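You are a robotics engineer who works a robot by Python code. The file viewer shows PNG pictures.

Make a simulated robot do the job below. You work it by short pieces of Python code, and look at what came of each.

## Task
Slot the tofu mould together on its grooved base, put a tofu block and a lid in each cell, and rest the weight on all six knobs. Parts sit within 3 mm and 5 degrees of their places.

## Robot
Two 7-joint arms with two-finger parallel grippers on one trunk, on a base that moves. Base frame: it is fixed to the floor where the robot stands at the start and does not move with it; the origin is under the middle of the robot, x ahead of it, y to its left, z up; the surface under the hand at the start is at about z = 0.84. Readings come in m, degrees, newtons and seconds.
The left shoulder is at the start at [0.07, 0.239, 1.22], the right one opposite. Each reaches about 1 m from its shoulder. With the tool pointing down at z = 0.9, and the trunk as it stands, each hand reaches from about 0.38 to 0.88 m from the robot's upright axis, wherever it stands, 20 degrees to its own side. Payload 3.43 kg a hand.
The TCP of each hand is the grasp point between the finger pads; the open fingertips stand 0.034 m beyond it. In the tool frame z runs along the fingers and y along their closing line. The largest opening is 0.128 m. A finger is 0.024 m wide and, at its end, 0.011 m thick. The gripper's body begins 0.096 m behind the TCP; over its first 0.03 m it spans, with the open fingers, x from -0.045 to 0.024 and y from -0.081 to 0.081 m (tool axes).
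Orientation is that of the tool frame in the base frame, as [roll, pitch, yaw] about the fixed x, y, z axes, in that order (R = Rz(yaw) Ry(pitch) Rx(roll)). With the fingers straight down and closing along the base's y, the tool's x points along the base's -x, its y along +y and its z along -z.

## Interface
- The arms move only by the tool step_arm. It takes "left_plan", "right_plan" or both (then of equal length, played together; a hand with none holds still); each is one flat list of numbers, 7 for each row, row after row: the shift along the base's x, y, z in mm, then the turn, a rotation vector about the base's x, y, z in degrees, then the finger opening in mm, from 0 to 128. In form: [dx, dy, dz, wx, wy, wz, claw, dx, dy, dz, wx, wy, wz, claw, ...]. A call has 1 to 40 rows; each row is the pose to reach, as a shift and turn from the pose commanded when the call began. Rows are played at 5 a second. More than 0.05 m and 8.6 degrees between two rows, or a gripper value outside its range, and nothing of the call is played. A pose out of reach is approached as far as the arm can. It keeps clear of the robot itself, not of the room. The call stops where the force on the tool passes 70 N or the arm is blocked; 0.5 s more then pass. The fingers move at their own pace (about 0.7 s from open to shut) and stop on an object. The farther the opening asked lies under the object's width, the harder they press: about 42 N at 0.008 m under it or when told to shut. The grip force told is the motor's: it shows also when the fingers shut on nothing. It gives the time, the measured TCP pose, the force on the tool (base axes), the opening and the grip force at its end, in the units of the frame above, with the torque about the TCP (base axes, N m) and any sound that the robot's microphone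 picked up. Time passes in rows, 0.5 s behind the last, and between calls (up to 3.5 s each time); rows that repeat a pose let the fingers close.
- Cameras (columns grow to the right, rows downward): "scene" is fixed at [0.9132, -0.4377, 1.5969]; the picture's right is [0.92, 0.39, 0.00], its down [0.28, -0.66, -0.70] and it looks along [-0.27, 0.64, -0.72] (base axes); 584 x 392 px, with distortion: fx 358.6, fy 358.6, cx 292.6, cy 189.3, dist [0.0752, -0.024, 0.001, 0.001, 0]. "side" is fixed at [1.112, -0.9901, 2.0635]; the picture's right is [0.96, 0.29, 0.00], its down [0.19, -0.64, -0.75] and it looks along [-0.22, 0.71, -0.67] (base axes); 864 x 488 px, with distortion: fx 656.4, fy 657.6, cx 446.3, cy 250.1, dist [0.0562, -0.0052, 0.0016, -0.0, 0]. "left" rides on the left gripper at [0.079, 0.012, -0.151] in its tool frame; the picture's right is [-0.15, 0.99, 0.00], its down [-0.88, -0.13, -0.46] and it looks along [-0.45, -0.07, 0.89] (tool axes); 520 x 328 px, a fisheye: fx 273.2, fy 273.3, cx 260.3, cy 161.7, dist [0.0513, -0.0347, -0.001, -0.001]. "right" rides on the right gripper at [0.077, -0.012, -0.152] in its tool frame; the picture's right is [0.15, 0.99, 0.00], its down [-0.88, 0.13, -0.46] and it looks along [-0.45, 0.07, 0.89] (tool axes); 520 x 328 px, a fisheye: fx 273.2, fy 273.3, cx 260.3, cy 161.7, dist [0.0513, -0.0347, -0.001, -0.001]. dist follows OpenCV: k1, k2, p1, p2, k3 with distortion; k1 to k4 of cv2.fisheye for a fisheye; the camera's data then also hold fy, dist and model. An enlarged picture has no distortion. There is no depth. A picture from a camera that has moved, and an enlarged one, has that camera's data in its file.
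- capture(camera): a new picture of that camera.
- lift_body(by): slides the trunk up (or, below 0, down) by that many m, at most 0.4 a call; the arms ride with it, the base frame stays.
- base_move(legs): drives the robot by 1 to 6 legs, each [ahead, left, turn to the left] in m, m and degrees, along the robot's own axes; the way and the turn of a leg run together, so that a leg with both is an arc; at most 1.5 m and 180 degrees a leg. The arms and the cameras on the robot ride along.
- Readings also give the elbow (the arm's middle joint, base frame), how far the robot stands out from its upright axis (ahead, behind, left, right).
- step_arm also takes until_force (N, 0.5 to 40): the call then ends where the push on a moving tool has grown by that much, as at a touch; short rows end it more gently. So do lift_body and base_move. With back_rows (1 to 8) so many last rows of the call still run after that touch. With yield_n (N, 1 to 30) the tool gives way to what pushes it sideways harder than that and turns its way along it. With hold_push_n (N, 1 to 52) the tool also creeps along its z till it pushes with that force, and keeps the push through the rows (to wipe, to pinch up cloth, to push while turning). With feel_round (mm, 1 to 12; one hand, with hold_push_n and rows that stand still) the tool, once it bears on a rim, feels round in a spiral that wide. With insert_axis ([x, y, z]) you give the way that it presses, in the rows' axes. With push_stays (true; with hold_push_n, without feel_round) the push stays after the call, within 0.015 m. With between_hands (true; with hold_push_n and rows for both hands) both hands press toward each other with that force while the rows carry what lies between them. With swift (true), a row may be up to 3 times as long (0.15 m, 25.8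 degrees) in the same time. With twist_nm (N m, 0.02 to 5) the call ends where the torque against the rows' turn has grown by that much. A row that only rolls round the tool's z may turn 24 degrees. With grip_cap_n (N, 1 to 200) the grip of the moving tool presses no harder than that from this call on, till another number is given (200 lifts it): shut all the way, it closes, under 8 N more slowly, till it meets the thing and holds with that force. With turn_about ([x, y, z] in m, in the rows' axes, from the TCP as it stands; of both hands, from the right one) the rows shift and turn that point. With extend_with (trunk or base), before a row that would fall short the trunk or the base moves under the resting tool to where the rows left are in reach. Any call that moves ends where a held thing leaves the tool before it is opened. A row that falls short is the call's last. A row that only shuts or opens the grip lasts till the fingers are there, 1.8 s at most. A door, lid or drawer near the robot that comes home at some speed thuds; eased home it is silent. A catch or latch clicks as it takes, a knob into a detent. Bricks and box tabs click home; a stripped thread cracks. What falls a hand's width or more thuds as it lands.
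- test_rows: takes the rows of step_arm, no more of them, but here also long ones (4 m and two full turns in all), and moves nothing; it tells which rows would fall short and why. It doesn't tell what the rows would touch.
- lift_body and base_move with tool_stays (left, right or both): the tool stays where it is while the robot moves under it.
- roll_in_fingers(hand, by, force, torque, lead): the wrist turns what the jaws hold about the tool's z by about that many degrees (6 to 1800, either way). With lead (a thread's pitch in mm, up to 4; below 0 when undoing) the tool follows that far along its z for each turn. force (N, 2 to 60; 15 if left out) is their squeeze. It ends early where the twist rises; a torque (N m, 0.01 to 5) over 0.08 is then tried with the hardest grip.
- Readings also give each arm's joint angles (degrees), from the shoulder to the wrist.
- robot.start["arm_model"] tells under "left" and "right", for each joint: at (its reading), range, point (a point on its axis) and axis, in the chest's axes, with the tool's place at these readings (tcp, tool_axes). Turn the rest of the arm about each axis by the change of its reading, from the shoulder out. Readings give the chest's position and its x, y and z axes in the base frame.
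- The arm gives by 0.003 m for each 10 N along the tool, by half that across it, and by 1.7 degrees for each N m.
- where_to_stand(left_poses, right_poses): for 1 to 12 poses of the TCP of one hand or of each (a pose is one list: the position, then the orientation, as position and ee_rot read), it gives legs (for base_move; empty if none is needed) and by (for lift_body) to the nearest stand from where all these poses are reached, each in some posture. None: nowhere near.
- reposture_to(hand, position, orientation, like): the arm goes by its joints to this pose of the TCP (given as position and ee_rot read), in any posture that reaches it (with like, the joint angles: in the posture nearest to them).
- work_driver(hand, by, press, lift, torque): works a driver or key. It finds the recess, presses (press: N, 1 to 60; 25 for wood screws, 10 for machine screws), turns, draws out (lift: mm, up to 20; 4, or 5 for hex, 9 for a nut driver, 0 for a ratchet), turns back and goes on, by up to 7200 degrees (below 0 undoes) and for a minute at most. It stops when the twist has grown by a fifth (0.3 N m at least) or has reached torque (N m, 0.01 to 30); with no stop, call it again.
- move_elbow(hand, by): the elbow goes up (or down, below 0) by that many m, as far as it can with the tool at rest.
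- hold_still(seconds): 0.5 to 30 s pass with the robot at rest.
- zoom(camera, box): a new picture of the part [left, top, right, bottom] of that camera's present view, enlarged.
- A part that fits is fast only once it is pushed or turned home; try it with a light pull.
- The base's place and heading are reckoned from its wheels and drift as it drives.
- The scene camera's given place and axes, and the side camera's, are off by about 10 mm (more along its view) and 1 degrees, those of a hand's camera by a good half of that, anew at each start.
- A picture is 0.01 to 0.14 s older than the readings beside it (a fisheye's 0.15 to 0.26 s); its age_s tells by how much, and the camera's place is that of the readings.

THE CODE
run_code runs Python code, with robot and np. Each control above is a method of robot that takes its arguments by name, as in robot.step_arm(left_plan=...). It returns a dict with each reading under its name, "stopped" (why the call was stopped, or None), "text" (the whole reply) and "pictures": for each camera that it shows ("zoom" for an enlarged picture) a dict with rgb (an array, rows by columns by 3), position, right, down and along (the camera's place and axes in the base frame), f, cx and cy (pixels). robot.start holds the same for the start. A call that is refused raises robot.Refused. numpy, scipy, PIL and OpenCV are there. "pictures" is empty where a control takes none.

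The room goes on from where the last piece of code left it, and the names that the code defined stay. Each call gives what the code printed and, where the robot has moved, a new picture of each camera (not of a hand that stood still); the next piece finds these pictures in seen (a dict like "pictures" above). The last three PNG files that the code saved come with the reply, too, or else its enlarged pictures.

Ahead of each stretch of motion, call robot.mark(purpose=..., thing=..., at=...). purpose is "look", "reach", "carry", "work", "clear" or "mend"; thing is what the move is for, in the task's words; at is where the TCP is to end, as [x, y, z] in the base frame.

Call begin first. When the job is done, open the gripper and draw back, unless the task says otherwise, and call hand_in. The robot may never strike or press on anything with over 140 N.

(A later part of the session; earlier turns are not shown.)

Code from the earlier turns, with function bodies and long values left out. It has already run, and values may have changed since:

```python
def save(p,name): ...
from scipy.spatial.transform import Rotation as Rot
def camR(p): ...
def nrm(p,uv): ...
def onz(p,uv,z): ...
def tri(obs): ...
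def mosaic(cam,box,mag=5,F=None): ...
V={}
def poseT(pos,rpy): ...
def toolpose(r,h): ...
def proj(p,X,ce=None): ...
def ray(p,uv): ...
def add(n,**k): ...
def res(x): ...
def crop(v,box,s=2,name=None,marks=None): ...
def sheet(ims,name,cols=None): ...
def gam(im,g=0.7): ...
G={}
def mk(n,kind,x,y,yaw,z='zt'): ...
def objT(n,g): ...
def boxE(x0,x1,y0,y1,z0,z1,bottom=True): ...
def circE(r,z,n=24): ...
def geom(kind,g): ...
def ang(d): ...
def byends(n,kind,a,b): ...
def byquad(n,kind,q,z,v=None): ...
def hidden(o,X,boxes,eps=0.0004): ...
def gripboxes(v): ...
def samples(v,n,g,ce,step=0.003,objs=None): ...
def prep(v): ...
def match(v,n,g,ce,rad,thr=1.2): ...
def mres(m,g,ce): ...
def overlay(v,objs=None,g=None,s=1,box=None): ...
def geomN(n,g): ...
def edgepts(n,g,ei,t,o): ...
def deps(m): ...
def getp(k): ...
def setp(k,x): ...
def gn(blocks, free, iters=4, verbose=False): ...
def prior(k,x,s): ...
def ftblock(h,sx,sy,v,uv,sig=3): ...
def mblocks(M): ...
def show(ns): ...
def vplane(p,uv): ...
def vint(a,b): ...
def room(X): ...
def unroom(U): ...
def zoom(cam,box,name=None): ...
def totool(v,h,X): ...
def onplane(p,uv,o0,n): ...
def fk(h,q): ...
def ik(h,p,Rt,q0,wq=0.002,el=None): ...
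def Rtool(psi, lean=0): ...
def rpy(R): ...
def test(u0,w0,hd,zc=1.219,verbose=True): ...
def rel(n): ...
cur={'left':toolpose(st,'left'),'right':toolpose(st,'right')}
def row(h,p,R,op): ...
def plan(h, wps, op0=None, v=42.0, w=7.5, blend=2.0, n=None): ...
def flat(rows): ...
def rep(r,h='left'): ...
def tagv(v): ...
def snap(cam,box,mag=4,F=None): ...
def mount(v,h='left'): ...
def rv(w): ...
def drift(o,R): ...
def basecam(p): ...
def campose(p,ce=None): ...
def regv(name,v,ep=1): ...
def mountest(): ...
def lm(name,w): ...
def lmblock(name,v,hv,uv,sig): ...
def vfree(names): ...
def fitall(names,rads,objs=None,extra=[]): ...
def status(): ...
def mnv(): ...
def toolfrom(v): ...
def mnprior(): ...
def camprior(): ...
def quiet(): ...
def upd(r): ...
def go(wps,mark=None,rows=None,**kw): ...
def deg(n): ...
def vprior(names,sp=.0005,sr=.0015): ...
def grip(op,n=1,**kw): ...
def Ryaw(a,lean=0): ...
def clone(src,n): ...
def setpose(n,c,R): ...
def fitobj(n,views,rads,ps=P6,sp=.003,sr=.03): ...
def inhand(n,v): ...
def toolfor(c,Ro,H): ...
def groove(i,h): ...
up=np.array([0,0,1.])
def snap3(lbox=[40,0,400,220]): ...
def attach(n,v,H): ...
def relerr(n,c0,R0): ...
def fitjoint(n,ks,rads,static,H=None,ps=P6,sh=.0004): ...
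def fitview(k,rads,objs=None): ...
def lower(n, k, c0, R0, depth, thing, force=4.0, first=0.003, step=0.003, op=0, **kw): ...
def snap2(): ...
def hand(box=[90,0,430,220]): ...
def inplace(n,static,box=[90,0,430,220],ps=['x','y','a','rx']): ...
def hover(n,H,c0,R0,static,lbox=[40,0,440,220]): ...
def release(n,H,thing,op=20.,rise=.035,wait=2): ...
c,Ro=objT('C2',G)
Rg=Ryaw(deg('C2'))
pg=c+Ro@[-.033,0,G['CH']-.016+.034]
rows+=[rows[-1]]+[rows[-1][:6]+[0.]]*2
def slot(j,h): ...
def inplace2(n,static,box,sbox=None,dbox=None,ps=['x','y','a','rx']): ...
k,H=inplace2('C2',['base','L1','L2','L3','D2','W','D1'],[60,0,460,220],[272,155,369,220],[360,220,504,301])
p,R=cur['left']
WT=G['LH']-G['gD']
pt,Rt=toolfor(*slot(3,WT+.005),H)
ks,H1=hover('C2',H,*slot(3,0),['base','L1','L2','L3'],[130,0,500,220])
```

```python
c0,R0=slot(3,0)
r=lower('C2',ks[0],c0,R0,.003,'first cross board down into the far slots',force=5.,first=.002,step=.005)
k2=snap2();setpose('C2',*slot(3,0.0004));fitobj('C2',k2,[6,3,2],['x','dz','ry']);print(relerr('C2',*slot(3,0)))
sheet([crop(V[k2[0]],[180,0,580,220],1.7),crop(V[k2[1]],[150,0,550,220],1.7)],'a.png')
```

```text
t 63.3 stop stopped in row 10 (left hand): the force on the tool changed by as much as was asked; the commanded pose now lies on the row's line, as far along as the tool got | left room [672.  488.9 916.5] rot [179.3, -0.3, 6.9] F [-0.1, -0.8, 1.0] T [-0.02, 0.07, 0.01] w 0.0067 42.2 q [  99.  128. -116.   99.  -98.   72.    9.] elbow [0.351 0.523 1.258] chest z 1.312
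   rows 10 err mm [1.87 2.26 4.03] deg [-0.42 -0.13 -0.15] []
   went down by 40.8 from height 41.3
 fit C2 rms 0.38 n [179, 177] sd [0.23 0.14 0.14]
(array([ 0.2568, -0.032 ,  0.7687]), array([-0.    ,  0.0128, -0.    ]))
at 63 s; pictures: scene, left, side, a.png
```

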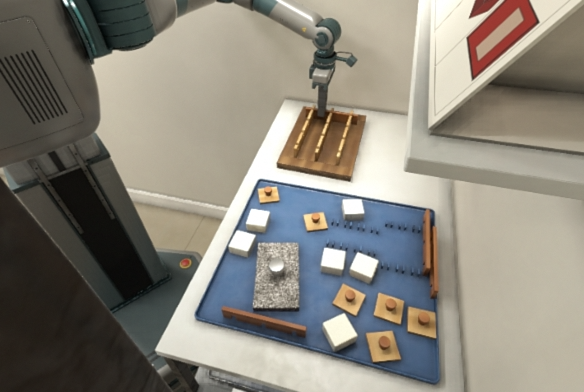

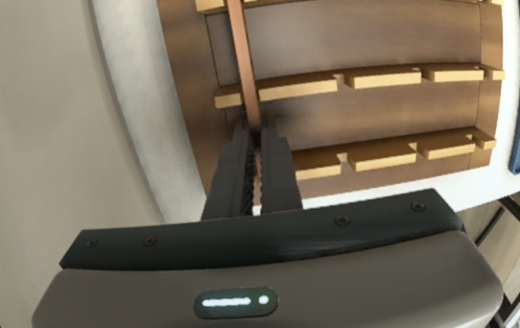

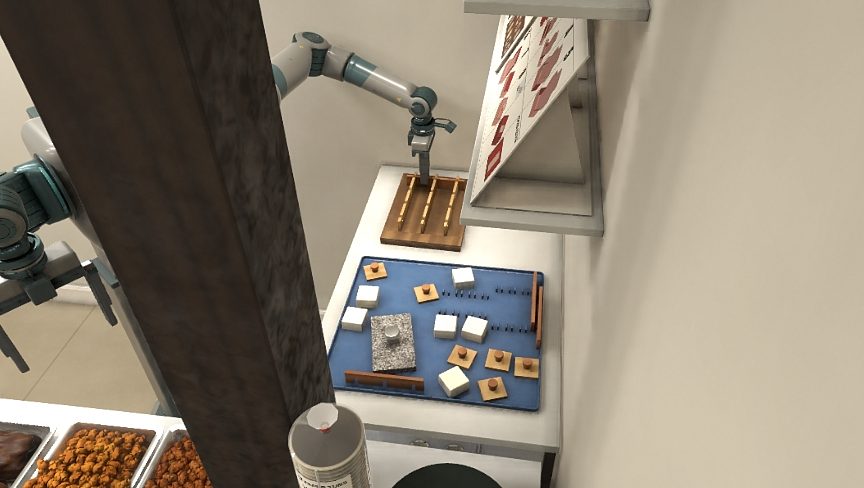

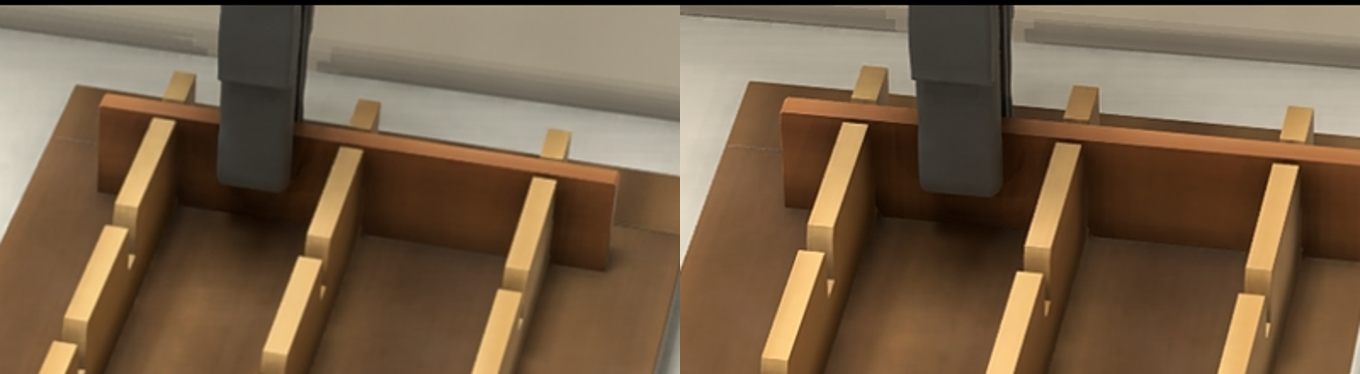

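```python
p,R=release('C2',H1,'first cross board of the mould',op=22.,rise=.03)
c,Ro=objT('C3',G);Rg=Ryaw(deg('C3')+180,3);ax=-Rg[:,2];pg=c+Ro@[.085,0,0]+ax*(G['CH']-.018+.034)
rows=plan('left',[(p+up*.04+unroom([.03,-.03,0]),R@rv([0,0,np.radians(9)]),22),(pg+ax*.06+unroom([-.015,.015,0]),Rg,22),(pg+ax*.030,Rg,22,22),(pg,Rg,22,14)]);rows+=[rows[-1]]+[rows[-1][:6]+[0.]]*2
print(np.round(np.array(rows)[::3],0))
r=go([(pg,Rg,0)],rows=rows,mark=('reach','second cross board of the mould'))
```

```text
t 65.0 stop None | left room [673.1 490.5 947.3] rot [179.3, -0.2, 6.9] F [1.0, -0.1, 1.0] T [-0.02, 0.01, 0.02] w 0.0215 0.1 q [  96.  129. -111.  100.  -96.   74.    9.] elbow [0.349 0.524 1.279] chest z 1.3121
   rows 5 err mm [ 1.01  1.2  -0.94] deg [-0.54 -0.2  -0.02] []
[[   7.   -5.    2.    0.   -0.   -2.   22.]
 [  90.  -69.   10.    0.   -0.  -22.   22.]
 [ 186. -143.   10.    1.   -1.  -44.   22.]
 [ 281. -217.    9.    2.   -1.  -66.   22.]
 [ 371. -287.    5.    3.   -2.  -86.   22.]
 [ 398. -305.  -37.    3.   -2.  -89.   22.]
 [ 399. -305.  -51.    3.   -2.  -89.   22.]]
t 70.1 stop None | left room [1023.   128.6  893.6] rot [-177.3, -0.4, -81.8] F [0.2, 0.5, 0.7] T [0.03, 0.0, -0.01] w 0.0072 42.0 q [  83.   62. -114.   54.  -75.   61.  -63.] elbow [0.721 0.241 1.271] chest z 1.3129
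   rows 21 err mm [ 2.05  2.07 -0.53] deg [-0.46  0.44 -0.09] []
at 70 s; pictures: scene, left, side
```

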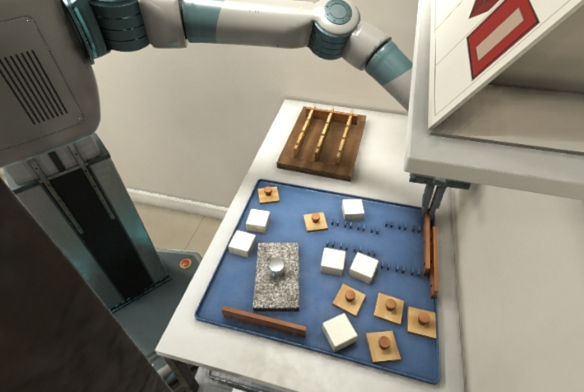

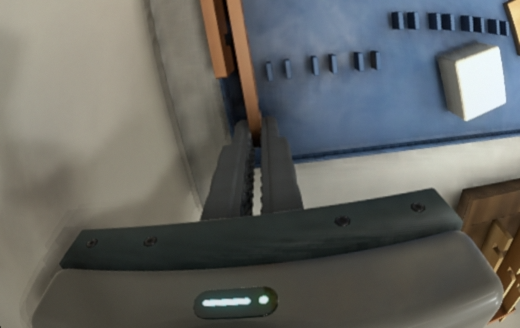

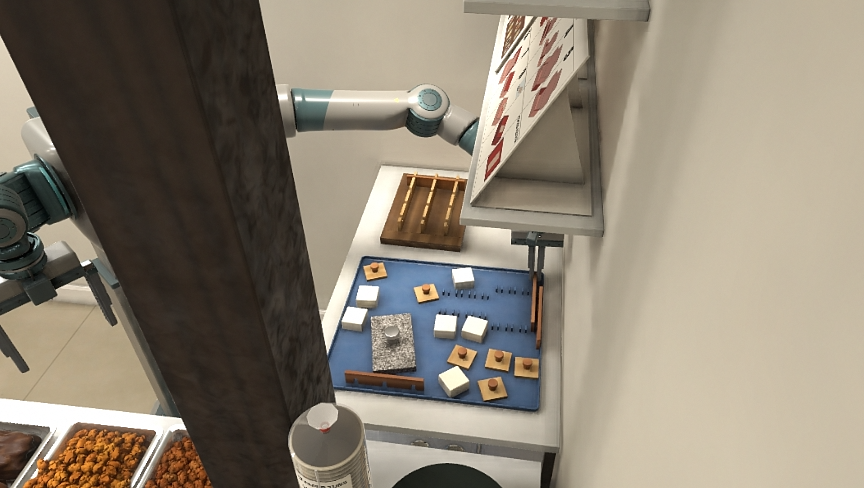

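```python
G['C3.rx']=-np.radians(2.6)*1.0
c,Ro=objT('C3',G);print(room(Ro[:,2]))
if room(Ro[:,2])[0]>0: G['C3.rx']*=-1
k,H=inplace2('C3',['C4','T3','base','L3','D2'],[140,0,510,220],[385,200,482,265],[470,265,614,346]);p,R=cur['left']
show(['C3','C4']);print(room(objT('C3',G)[0])*1000)
sheet([overlay(V[k],['C3','C4','T3','base'],s=.45),overlay(V['sd'+k],['C3','C4'],s=1.2,box=[250,0,550,480])],'a.png')
```

```text
[-0.0454 -0.      0.999 ]
l24 0.45 [-0.11 -0.42 -0.92 -0.21  0.1  -0.09]
 fit C3 rms 0.35 n [92, 150, 218] sd [0.12 0.44 0.07 0.2 ]
 in hand [86.07 -0.51 50.5 ] [179.46   0.66 179.96]
C3 [1008.7  192.   843.8] 98.38 [] [-3.  0.]
C4 [1030.9  141.5  843.8] 98.41 [] 
[1025.9685   41.469   843.7924]
at 70 s; pictures: a.png
```

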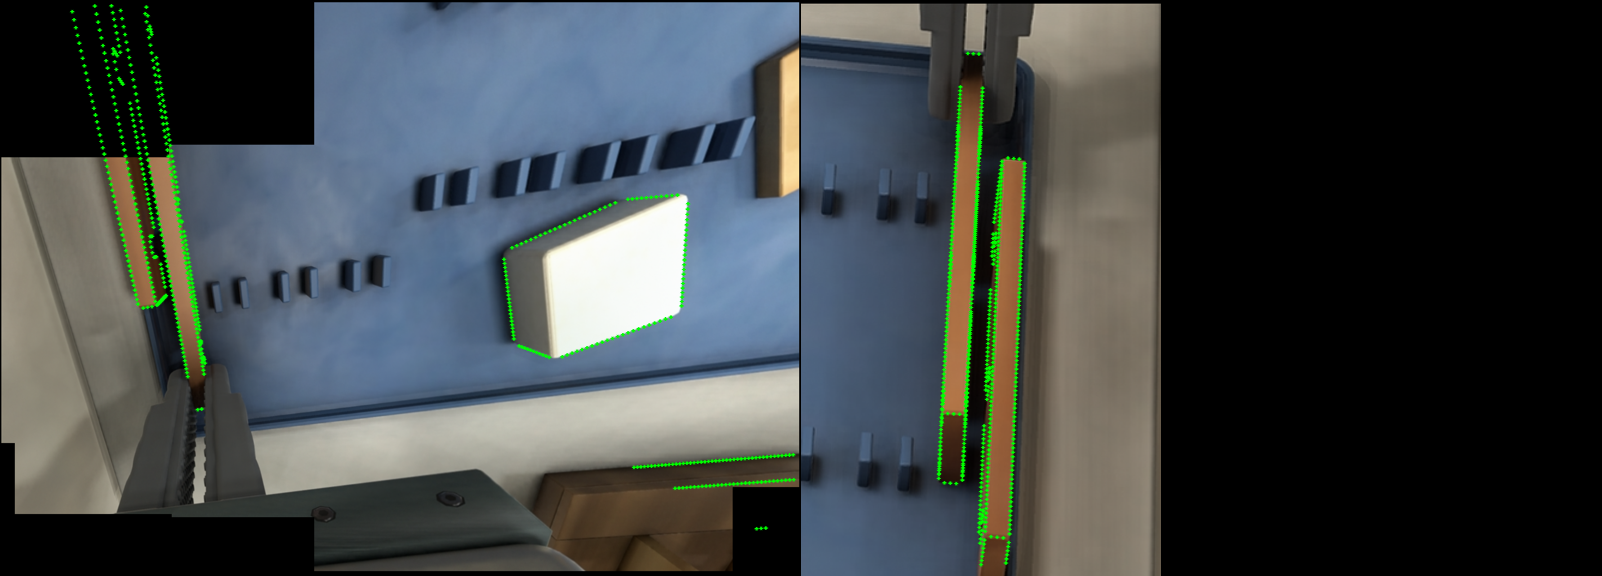

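```python
H=(H[0]+[0,0,.0008],H[1]);ax=-R[:,2]
pt,Rt=toolfor(*slot(2,WT+.007),H)
r=go([(p+ax*.04,R,0,18),(p+ax*.08+unroom([-.025,.015,0]),R,0,28),(pt+up*.02+unroom([.01,-.01,0]),Rt,0),(pt,Rt,0,12)],mark=('carry','second cross board to the second row of slots'),w=6.5)
```

```text
t 75.1 stop None | left room [788.7 419.8 959. ] rot [179.8, -0.4, -173.0] F [-0.2, 0.3, 0.0] T [-0.04, 0.0, -0.04] w 0.0072 42.5 q [ 100.  112. -113.   92.  -94.   77. -162.] elbow [0.47  0.496 1.28 ] chest z 1.3119
   rows 23 err mm [-1.18 -0.19  2.2 ] deg [-0.41 -0.19  0.01] []
at 75 s; pictures: scene, left, side
```

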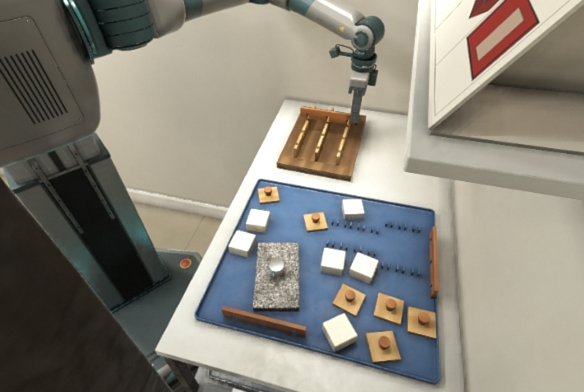

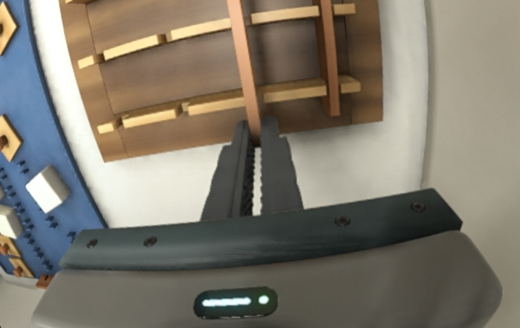

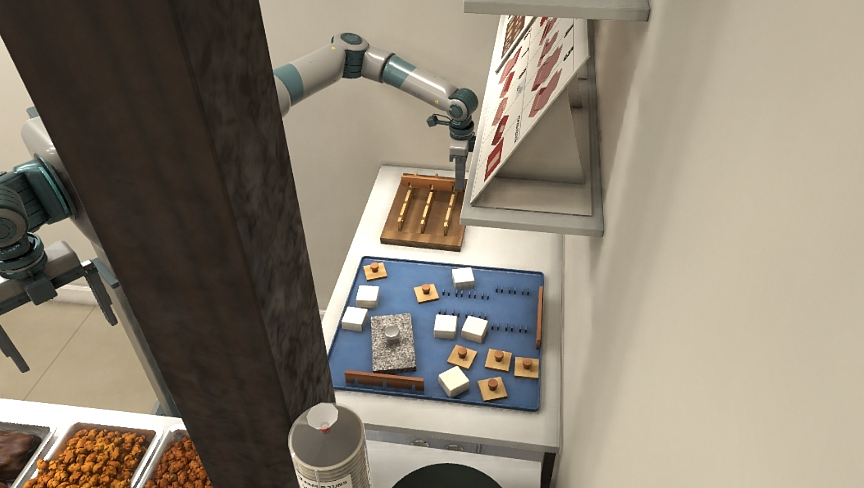

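```python
ks,H1=hover('C3',H,*slot(2,0),['base','L1','L2','L3','C2'],[90,0,480,220])
sheet([overlay(V[ks[0]],['base','L1','L2','L3','C2','C3'],s=.45),overlay(V[ks[1]],['C3'],s=1,box=[100,0,630,300])],'a.png')
```

```text
l25 0.55 [ 0.88 -1.83  0.91  0.07 -0.16  0.03]
by in-hand pose [ 0.25 -2.36 46.23] [-0.36 -0.37  0.04]
 joint C3 rms 0.51 n [105, 185, 183, 271, 241, 192, 141] view [ 1.08 -1.7   0.94  0.04 -0.11  0.02] sd [0.23 0.17 0.16 0.22 0.15 0.13]
by pictures [-0.21 -2.21 46.21] [-0.24 -0.1  -0.05]
 in hand [86.54 -0.39 51.36] [ 179.6     0.44 -179.97]
at 75 s; pictures: a.png
```

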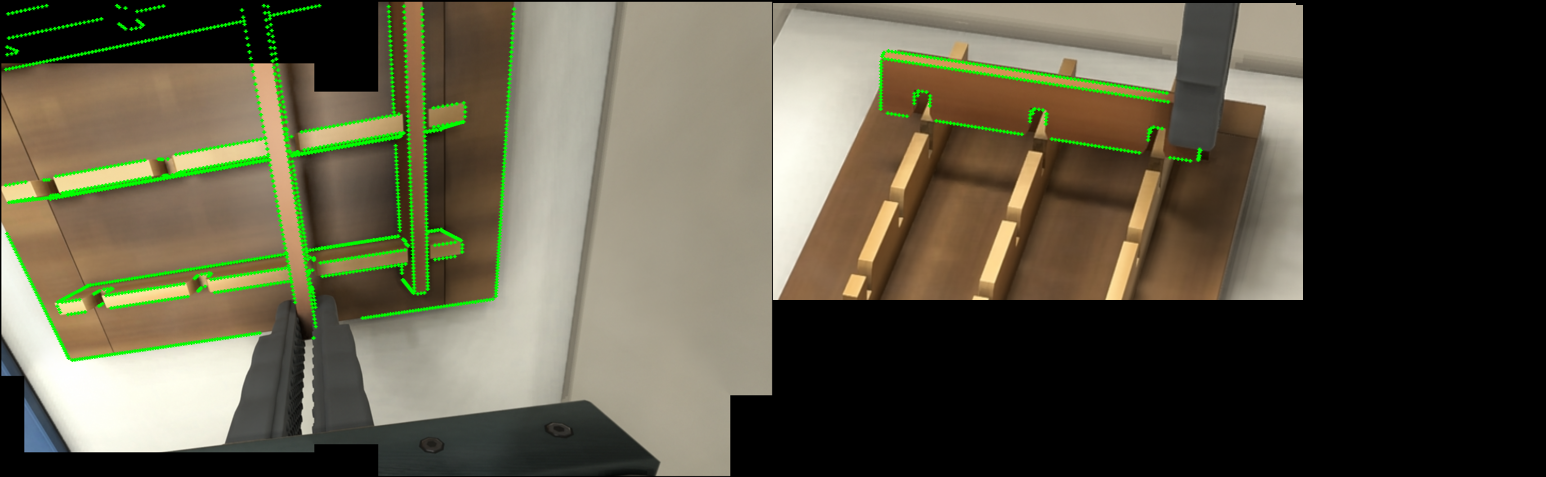

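```python
c0,R0=slot(2,0)
r=lower('C3',ks[0],c0,R0,.003,'second cross board down into its slots',force=4.,first=.004,step=.005)
k2=snap2();setpose('C3',*slot(2,0.0007));fitobj('C3',k2,[6,3,2],['x','dz','ry']);print(relerr('C3',*slot(2,0)))
sheet([crop(V[k2[0]],[160,20,580,260],1.6),crop(V[k2[1]],[130,20,550,260],1.6)],'a.png')
```

```text
t 77.1 stop stopped in row 8 (left hand): the force on the tool changed by as much as was asked; the commanded pose now lies on the row's line, as far along as the tool got | left room [790.8 423.6 931.5] rot [179.8, -0.5, -173.0] F [-0.6, 0.1, -1.1] T [-0.02, -0.03, -0.03] w 0.0072 41.8 q [ 101.  111. -118.   90.  -94.   72. -163.] elbow [0.479 0.493 1.274] chest z 1.3139
   rows 11 err mm [-1.25  3.68 20.57] deg [-0.15  0.07 -0.07] []
   went down by 27.5 from height 46.2
 fit C3 rms 0.44 n [88, 94] sd [0.4  0.46 0.46]
(array([ 0.4525, -0.0564,  0.6476]), array([ 0.    ,  1.1921, -0.    ]))
at 77 s; pictures: scene, left, side, a.png
```

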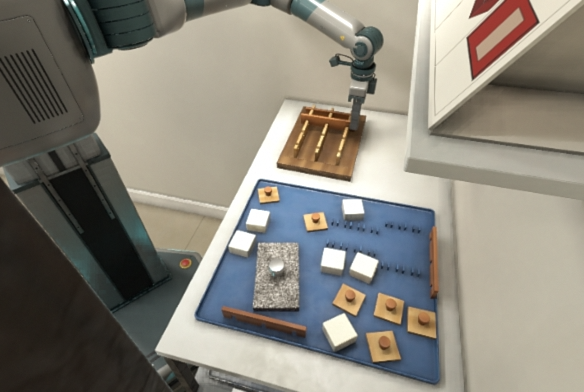

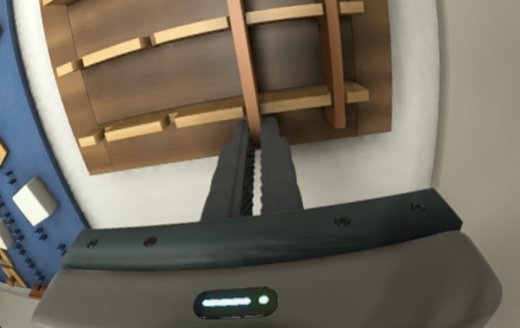

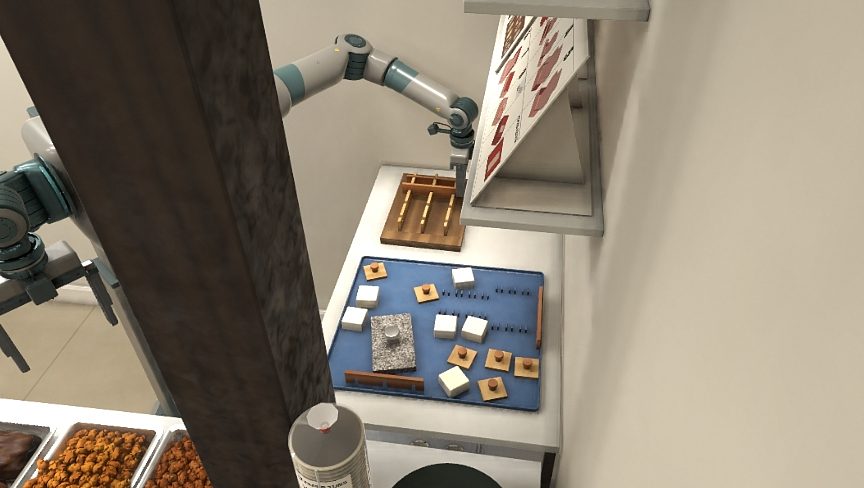

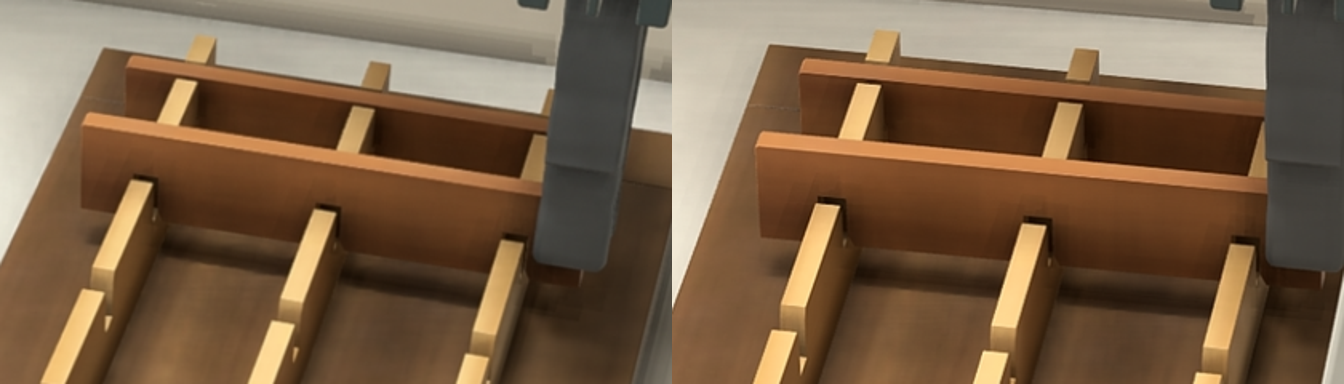

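```python
ks,H2=hover('C3',H1,*slot(2,0),['base','L1','L2','L3','C2'],[90,0,480,220])
for n in('L1','L2','L3'): fitobj(n,ks,[3,2],['x','y','a','rx']);print(n,*[a.round(2) for a in relerr(n,*groove(int(n[1])-1,-G['gD']))])
sheet([overlay(V[ks[1]],['C3'],s=3,box=[200,80,540,220])],'a.png')
```

```text
l27 0.57 [ 0.4  -2.79 -0.52  0.11 -0.15  0.02]
by in-hand pose [-0.77  1.14 17.11] [-0.06 -0.09 -0.05]
 joint C3 rms 0.54 n [101, 182, 180, 263, 215, 181, 133] view [ 0.6  -2.6  -0.45  0.07 -0.09  0.01] sd [0.28 0.15 0.15 0.21 0.15 0.12]
by pictures [ 0.24  1.33 18.29] [-0.   -0.06 -0.05]
 in hand [85.52 -0.22 50.26] [ 179.7     0.47 -179.98]
 fit L1 rms 0.27 n [157, 159] sd [0.58 0.7  0.08 0.75]
L1 [-0.33 -0.02 -0.  ] [ 0.21  0.04 -0.06]
 fit L2 rms 0.48 n [216, 171, 158] sd [0.11 0.36 0.04 0.15]
L2 [-0.43  0.37  0.22] [ 0.51  0.12 -0.02]
 fit L3 rms 0.39 n [179, 131, 127] sd [0.2  0.23 0.05 0.3 ]
L3 [-0.6  -0.27 -0.34] [-0.08 -0.19 -0.09]
at 77 s; pictures: a.png
```

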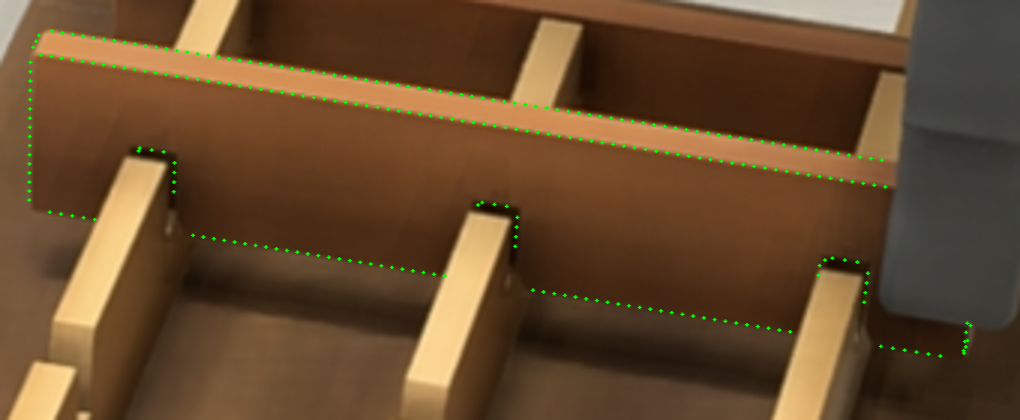

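```python
c0,R0=slot(2,0)
r=lower('C3',ks[0],c0+R0@[0.0002,-.0002,0],R0,.003,'second cross board down into its slots',force=5.,first=.0002,step=.004)
k2=snap2();setpose('C3',*slot(2,0.0007));fitobj('C3',k2,[6,3,2],['x','dz','ry']);print(relerr('C3',*slot(2,0)))
sheet([crop(V[k2[0]],[160,20,580,260],1.6),crop(V[k2[1]],[130,20,550,260],1.6)],'a.png')
```

```text
t 79.1 stop stopped in row 7 (left hand): the force on the tool changed by as much as was asked; the commanded pose now lies on the row's line, as far along as the tool got | left room [789.7 420.7 912.7] rot [179.8, -0.5, -173.0] F [-0.3, 0.0, 0.9] T [0.02, 0.02, -0.02] w 0.0072 42.2 q [ 100.  110. -121.   89.  -94.   69. -162.] elbow [0.481 0.488 1.275] chest z 1.3133
   rows 7 err mm [-1.85  2.23  4.84] deg [-0.1   0.25  0.01] []
   went down by 18.8 from height 18.3
 fit C3 rms 0.3 n [164, 159] sd [0.33 0.13 0.15]
(array([-0.5672,  0.0707,  1.3465]), array([ 0.    ,  0.0234, -0.    ]))
at 79 s; pictures: scene, left, side, a.png
```

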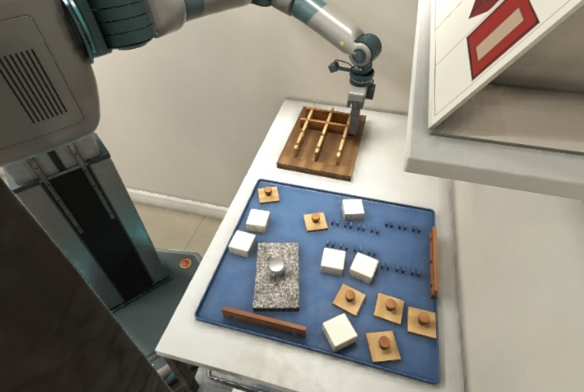

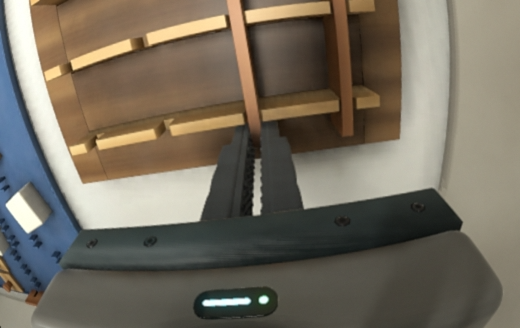

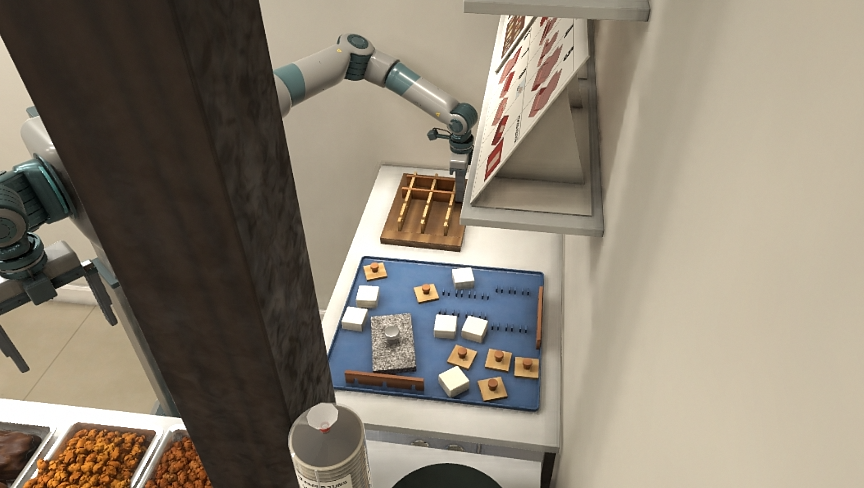

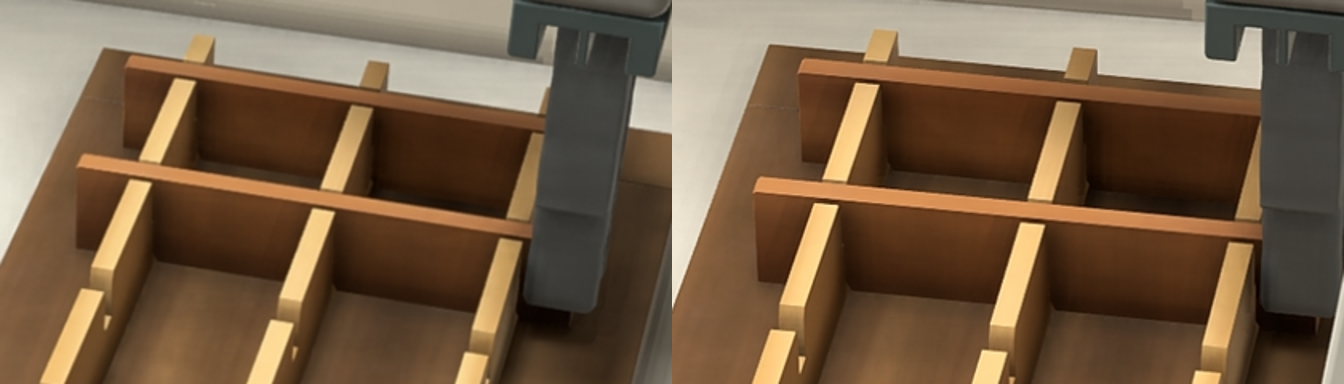

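```python
p,R=release('C3',H2,'second cross board of the mould',op=24.,rise=.032)
c,Ro=objT('C4',G);Rg=Ryaw(deg('C4')+180,7);ax=-Rg[:,2];pg=c+Ro@[.033,0,0]+ax*(G['CH']-.018+.034)+unroom([-.0015,-.001,0])
rows=plan('left',[(p+up*.04+unroom([.02,-.04,0]),R@rv([0,0,np.radians(-9)]),24),(pg+ax*.06+unroom([-.015,.02,0]),Rg,24),(pg+ax*.030,Rg,24,22),(pg,Rg,24,14)]);rows+=[rows[-1]]+[rows[-1][:6]+[0.]]*2
# housing's clearance to the wall along the rows
def wallgap(rows):
    p0,R0=cur['left'];out=[]
    pts=np.array([[x,y,z] for x in(-.024,.024) for y in(-.065,.065) for z in(-.096,-.15)]+[[.1,.012,-.16],[-.045,.025,-.1],[-.045,-.025,-.1]])
    for r_ in rows: out.append(1.097-room(p0+np.array(r_[:3])/1000+pts@(rv(np.radians(r_[3:6]))@R0).T)[:,0].max())
    return round(min(out)*1000,1)
print('wall gap',wallgap(rows),rows[-1]);assert wallgap(rows)>6
r=go([(pg,Rg,0)],rows=rows,mark=('reach','third cross board of the mould'))
```

```text
t 80.6 stop None | left room [789.9 419.4 945.9] rot [179.3, -0.5, -173.0] F [0.1, 0.1, 0.1] T [0.03, 0.0, 0.0] w 0.024 0.2 q [  98.  111. -115.   91.  -94.   74. -162.] elbow [0.475 0.494 1.284] chest z 1.3133
   rows 5 err mm [ 0.43  2.24 -0.08] deg [ 0.34  0.09 -0.05] []
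wall gap 11.3 [299.27042516715517, -358.47114601386784, -49.89415181896795, -4.4767163357014566, -6.810859649731533, 91.17360346185542, 0.0]
t 85.9 stop None | left room [1033.5   22.6  896.2] rot [-173.5, -0.1, -81.7] F [0.1, 0.2, 0.4] T [0.03, -0.02, -0.02] w 0.0072 42.3 q [  85.   53. -118.   55.  -78.   58.  -51.] elbow [0.741 0.179 1.281] chest z 1.3169
   rows 22 err mm [ 0.52 -0.21 -0.28] deg [-0.11  0.44  0.07] []
at 86 s; pictures: scene, left, side
```

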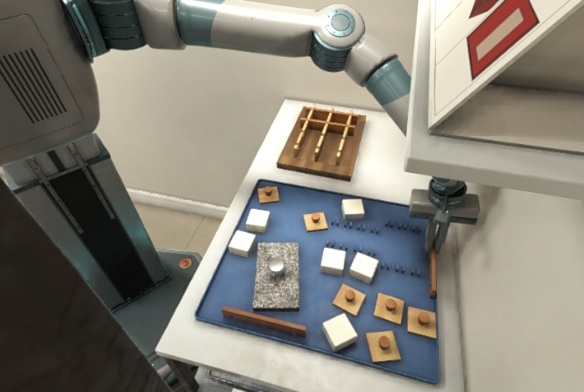

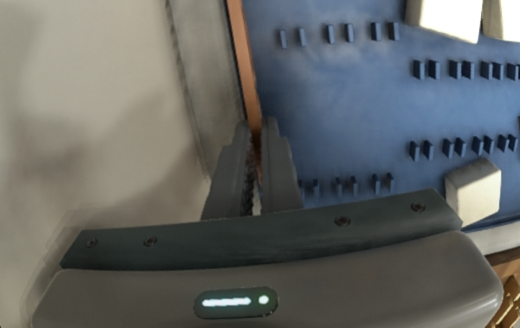

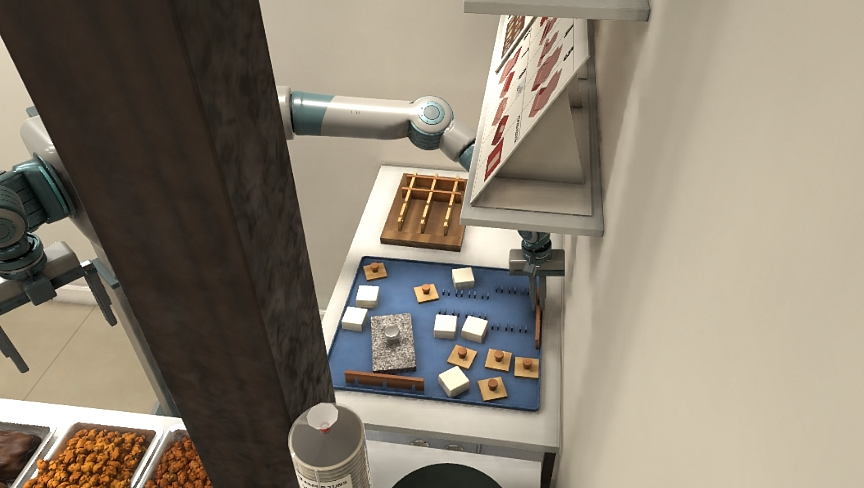

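```python
G['C4.rx']=-np.radians(6.6);G['C4.dz']=.0004
k,H=inplace2('C4',['T3','T4','T5','D2','D4','D5'],[140,0,510,220],[385,220,482,305],[470,270,614,351]);p,R=cur['left'];show(['C4'])
assert abs(H[0][1])<.0015 and .048<H[0][2]<.056 and abs(abs(H[0][0])-.033)<.005
FL=rv([0,0,np.pi]);H=(H[0]+[0,0,.0008],H[1]@FL);ax=-R[:,2]
pt,Rt=toolfor(*slot(1,WT+.005),H);print(rpy(Rt))
rows=plan('left',[(p+ax*.04,R,0,18),(p+ax*.08+unroom([-.025,.015,0]),R,0,28),(pt+up*.02+unroom([.01,-.01,0]),Rt,0),(pt,Rt,0,12)],w=7);print(wallgap(rows));assert wallgap(rows)>6
r=go([(pt,Rt,0)],rows=rows,mark=('carry','third cross board to the third row of slots'));quiet()
```

```text
l29 0.47 [1.09 0.26 0.15 0.01 0.19 0.08]
 fit C4 rms 0.41 n [99, 143, 144] sd [0.13 0.45 0.08 0.21]
 in hand [32.79 -0.26 50.69] [ 179.75    0.05 -179.92]
C4 [1030.3  140.6  844.2] 98.48 [] [-6.6  0. ]
[179.7518  -0.0539   7.1886]
9.7
t 90.5 stop None | left room [668.9 357.4 954.7] rot [179.8, 0.2, 6.9] F [-0.1, -0.1, 0.2] T [0.02, 0.02, 0.01] w 0.0072 41.4 q [ 106.  126. -116.  119. -104.   83.   32.] elbow [0.374 0.517 1.239] chest z 1.3159
   rows 21 err mm [-0.29  2.03 -1.49] deg [ 0.21  0.21 -0.16] []
at 90 s; pictures: scene, left, side, q.png
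```

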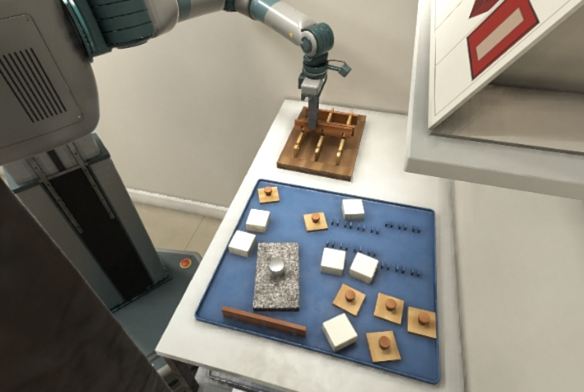

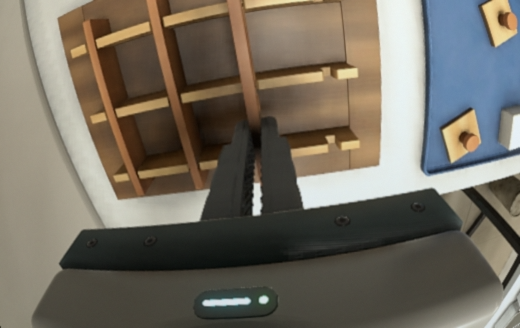

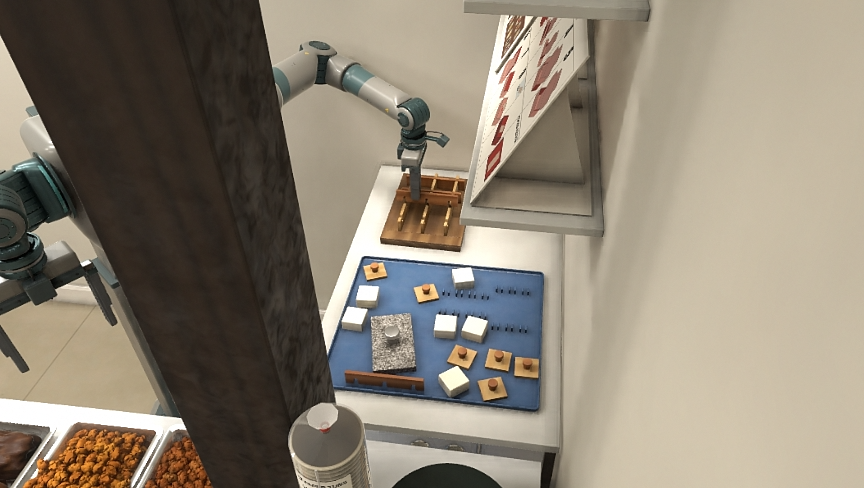

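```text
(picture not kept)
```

```python
ks,H1=hover('C4',H,*slot(1,0),['base','L1','L2','L3','C2','C3'],[70,0,460,220])
for n in('C3',): fitobj(n,ks,[3,2],['x','y','dz','ry']);print(n,*[a.round(2) for a in relerr(n,*slot(2,0))])
sheet([overlay(V[ks[0]],['base','L1','L2','L3','C2','C3','C4'],s=.4)],'a.png')
```

```text
l30 0.56 [ 1.83 -3.63  3.18  0.06  0.21 -0.08]
by in-hand pose [ 0.15 -1.33 43.21] [ 0.3   0.42 -0.24]
 joint C4 rms 0.58 n [116, 198, 199, 361, 118, 195, 169, 177, 171] view [ 1.62 -3.62  3.23  0.06  0.16 -0.08] sd [0.19 0.16 0.16 0.21 0.15 0.13]
by pictures [-1.43 -1.41 42.15] [-0.03  0.19 -0.16]
 in hand [31.24 -0.16 52.55] [179.93   0.12  -0.  ]
 fit C3 rms 0.3 n [171, 128, 129] sd [0.17 0.12 0.2  0.13]
C3 [-0.57  0.11  1.42] [ 0.    0.02 -0.  ]
at 90 s; pictures: a.png
```

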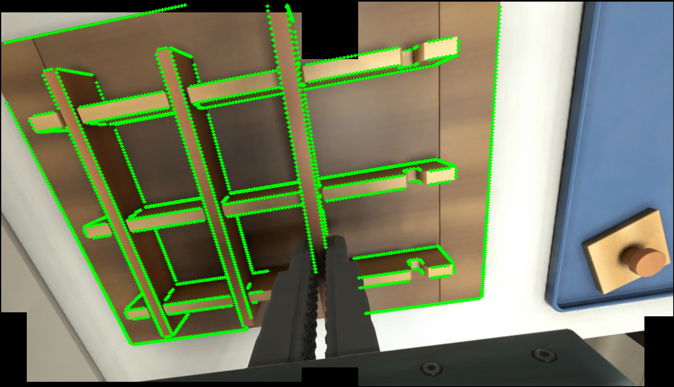

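```python
c0,R0=slot(1,0)
r=lower('C4',ks[0],c0+R0@[-.0004,-.0003,0],R0,.004,'third cross board down into its slots',force=9.,first=.002,step=.005)
k2=snap2();setpose('C4',*slot(1,0.0007));fitobj('C4',k2,[6,3,2],['x','dz','ry']);print(relerr('C4',*slot(1,0)))
sheet([crop(V[k2[0]],[130,40,560,320],1.5),crop(V[k2[1]],[110,40,540,320],1.5)],'a.png')
```

```text
t 93.1 stop stopped in row 10 (left hand): the force on the tool changed by as much as was asked; the commanded pose now lies on the row's line, as far along as the tool got | left room [670.9 358.1 914.4] rot [-180.0, -0.1, 6.8] F [0.2, 0.2, 1.3] T [0.01, 0.07, 0.05] w 0.0072 42.4 q [ 106.  125. -122.  117. -107.   78.   32.] elbow [0.378 0.513 1.232] chest z 1.3134
   rows 10 err mm [-0.38  2.41  3.39] deg [ 0.03 -0.29 -0.12] []
   went down by 40.3 from height 42.2
 fit C4 rms 0.32 n [176, 171] sd [0.22 0.13 0.14]
(array([-0.5598,  0.0698,  1.2155]), array([-0.    ,  0.0571, -0.    ]))
at 93 s; pictures: scene, left, side, a.png
```

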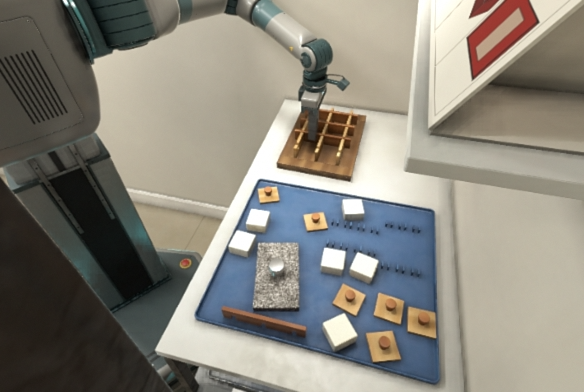

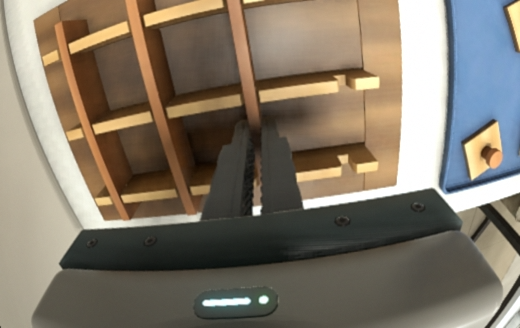

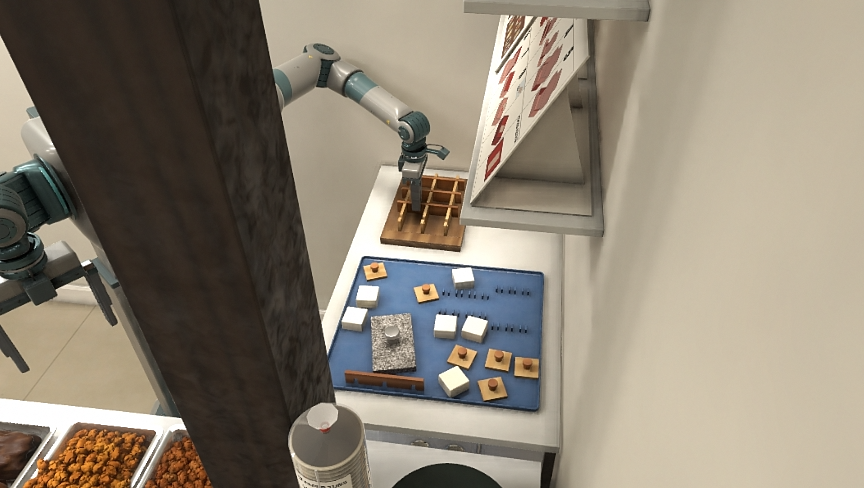

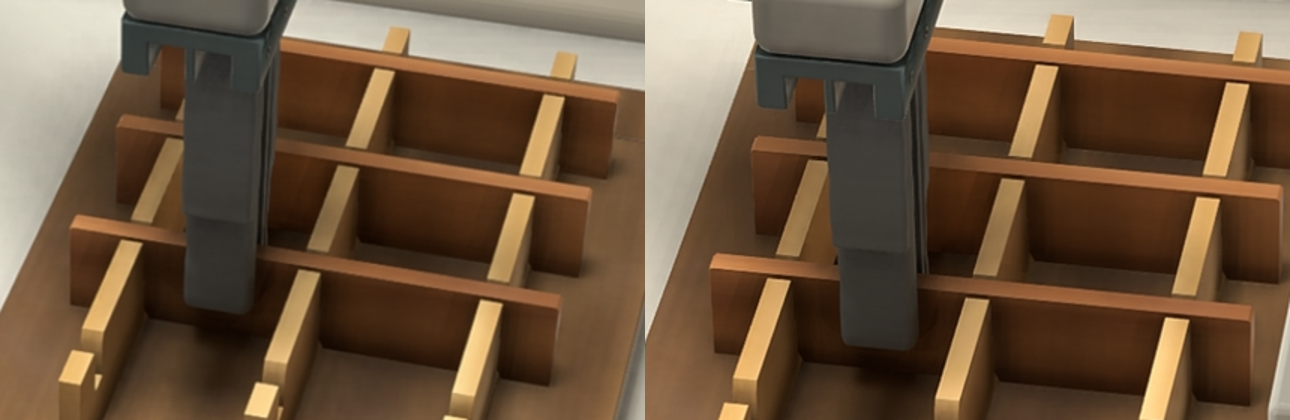

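```python
p,R=release('C4',H1,'third cross board of the mould',op=22.,rise=.032)
c,Ro=objT('C1',G);Rg=Ryaw(deg('C1'));pg=c+Ro@[.033,0,G['CH']-.016+.034]
rows=plan('left',[(p+up*.04+unroom([0,-.04,0]),R,22),(pg+up*.06+unroom([0,.02,0]),Rg,22),(pg+up*.030,Rg,22,22),(pg,Rg,22,14)],v=47);rows+=[rows[-1]]+[rows[-1][:6]+[0.]]*2
r=go([(pg,Rg,0)],rows=rows,mark=('reach','last cross board of the mould'))
```

```text
t 94.9 stop None | left room [668.8 359.1 947.1] rot [-180.0, -0.1, 6.8] F [0.3, -0.5, 0.7] T [0.01, -0.01, 0.04] w 0.022 0.1 q [ 104.  126. -116.  118. -104.   82.   32.] elbow [0.37  0.515 1.24 ] chest z 1.3096
   rows 5 err mm [ 0.23  3.39 -1.22] deg [-0.06 -0.3  -0.09] []
t 100.6 stop None | left room [ 730.9 -249.   897.2] rot [-179.7, -0.4, 8.5] F [0.3, -0.5, 0.7] T [-0.01, 0.0, 0.0] w 0.0071 42.2 q [  87.   37. -114.   97.  -96.   65.  100.] elbow [0.744 0.055 1.281] chest z 1.3144
   rows 22 err mm [-0.2   2.86 -0.36] deg [ 0.22 -0.41 -0.02] []
at 101 s; pictures: scene, left, side
```

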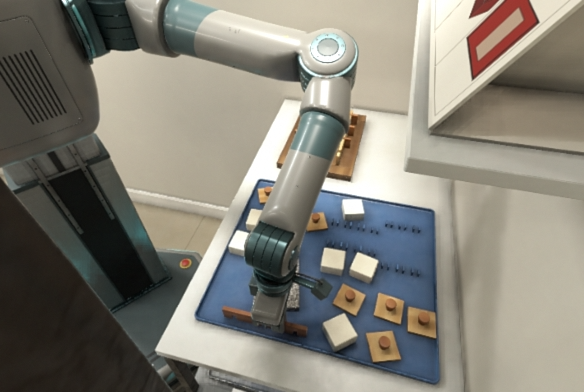

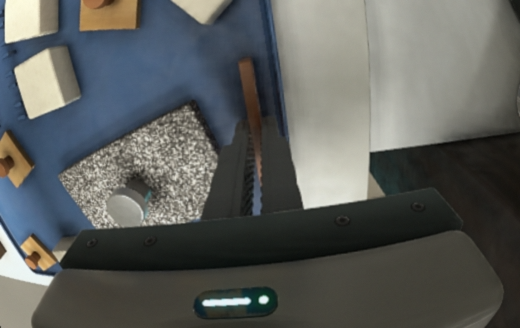

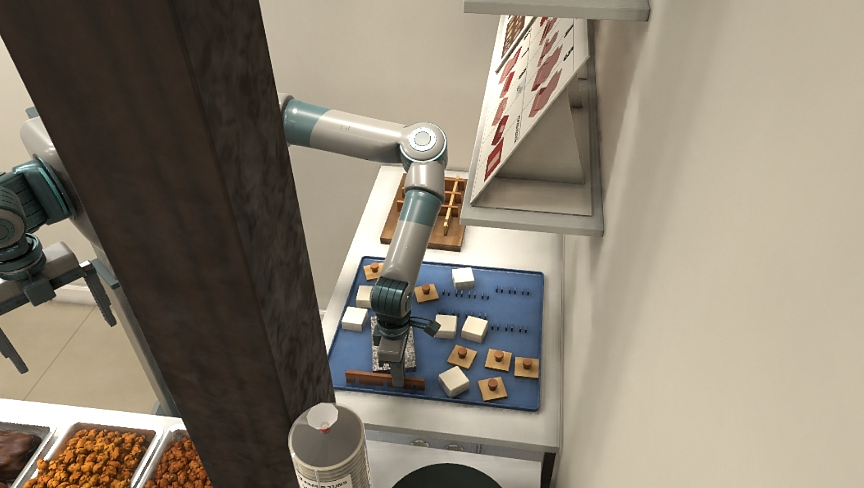

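```python
k,H=inplace2('C1',['W','T4','T5','T6','D3','D2'],[20,0,330,220],[215,285,312,350],[315,335,459,416]);p,R=cur['left'];show(['C1'])
assert abs(H[0][1])<.0015 and .049<H[0][2]<.057 and abs(abs(H[0][0])-.033)<.005
H=(H[0]+[0,0,.0008],H[1])
pt,Rt=toolfor(*slot(0,WT+.005),H)
r=go([(p+up*.04,R,0,20),(p+up*.08+unroom([0,.02,0]),R,0,30),(pt+up*.02+unroom([0,-.025,0]),Rt,0),(pt+up*.011,Rt,0,25),(pt,Rt,0,12)],v=47,mark=('carry','last cross board to the nearest row of slots'));quiet()
```

```text
l32 0.53 [ 0.57 -3.74 -0.8   0.05  0.12  0.04]
 fit C1 rms 0.54 n [62, 52, 146] sd [0.14 0.18 0.09 0.36]
 in hand [-31.4   -0.98  52.12] [-179.75   -0.3     0.62]
C1 [ 730.9 -147.   843.8] 8.03 [] [0.5 0. ]
t 105.5 stop None | left room [731.2 290.3 958.2] rot [179.6, -0.3, 7.9] F [-0.7, 0.5, 0.5] T [0.02, -0.01, 0.02] w 0.0071 42.1 q [ 100.  112. -116.  116. -101.   77.   43.] elbow [0.47  0.497 1.274] chest z 1.3123
   rows 19 err mm [-0.42  2.64  1.15] deg [-0.1  -0.11  0.22] []
at 106 s; pictures: scene, left, side, q.png
```

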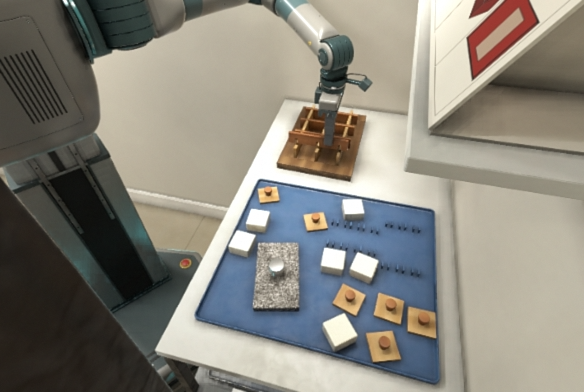

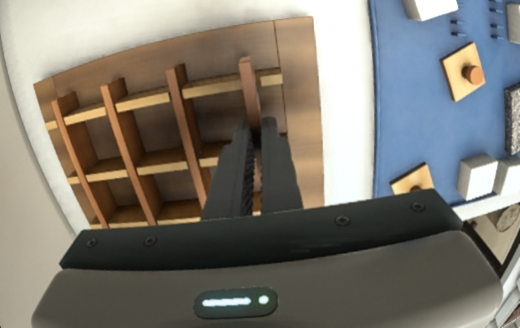

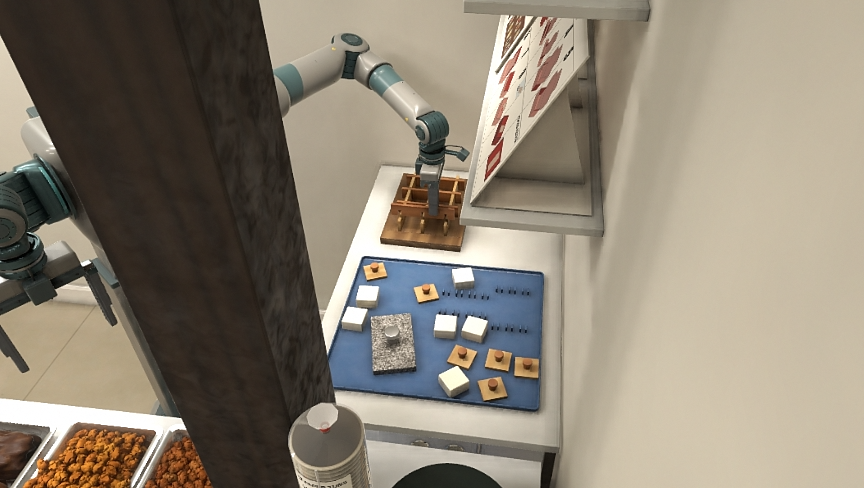

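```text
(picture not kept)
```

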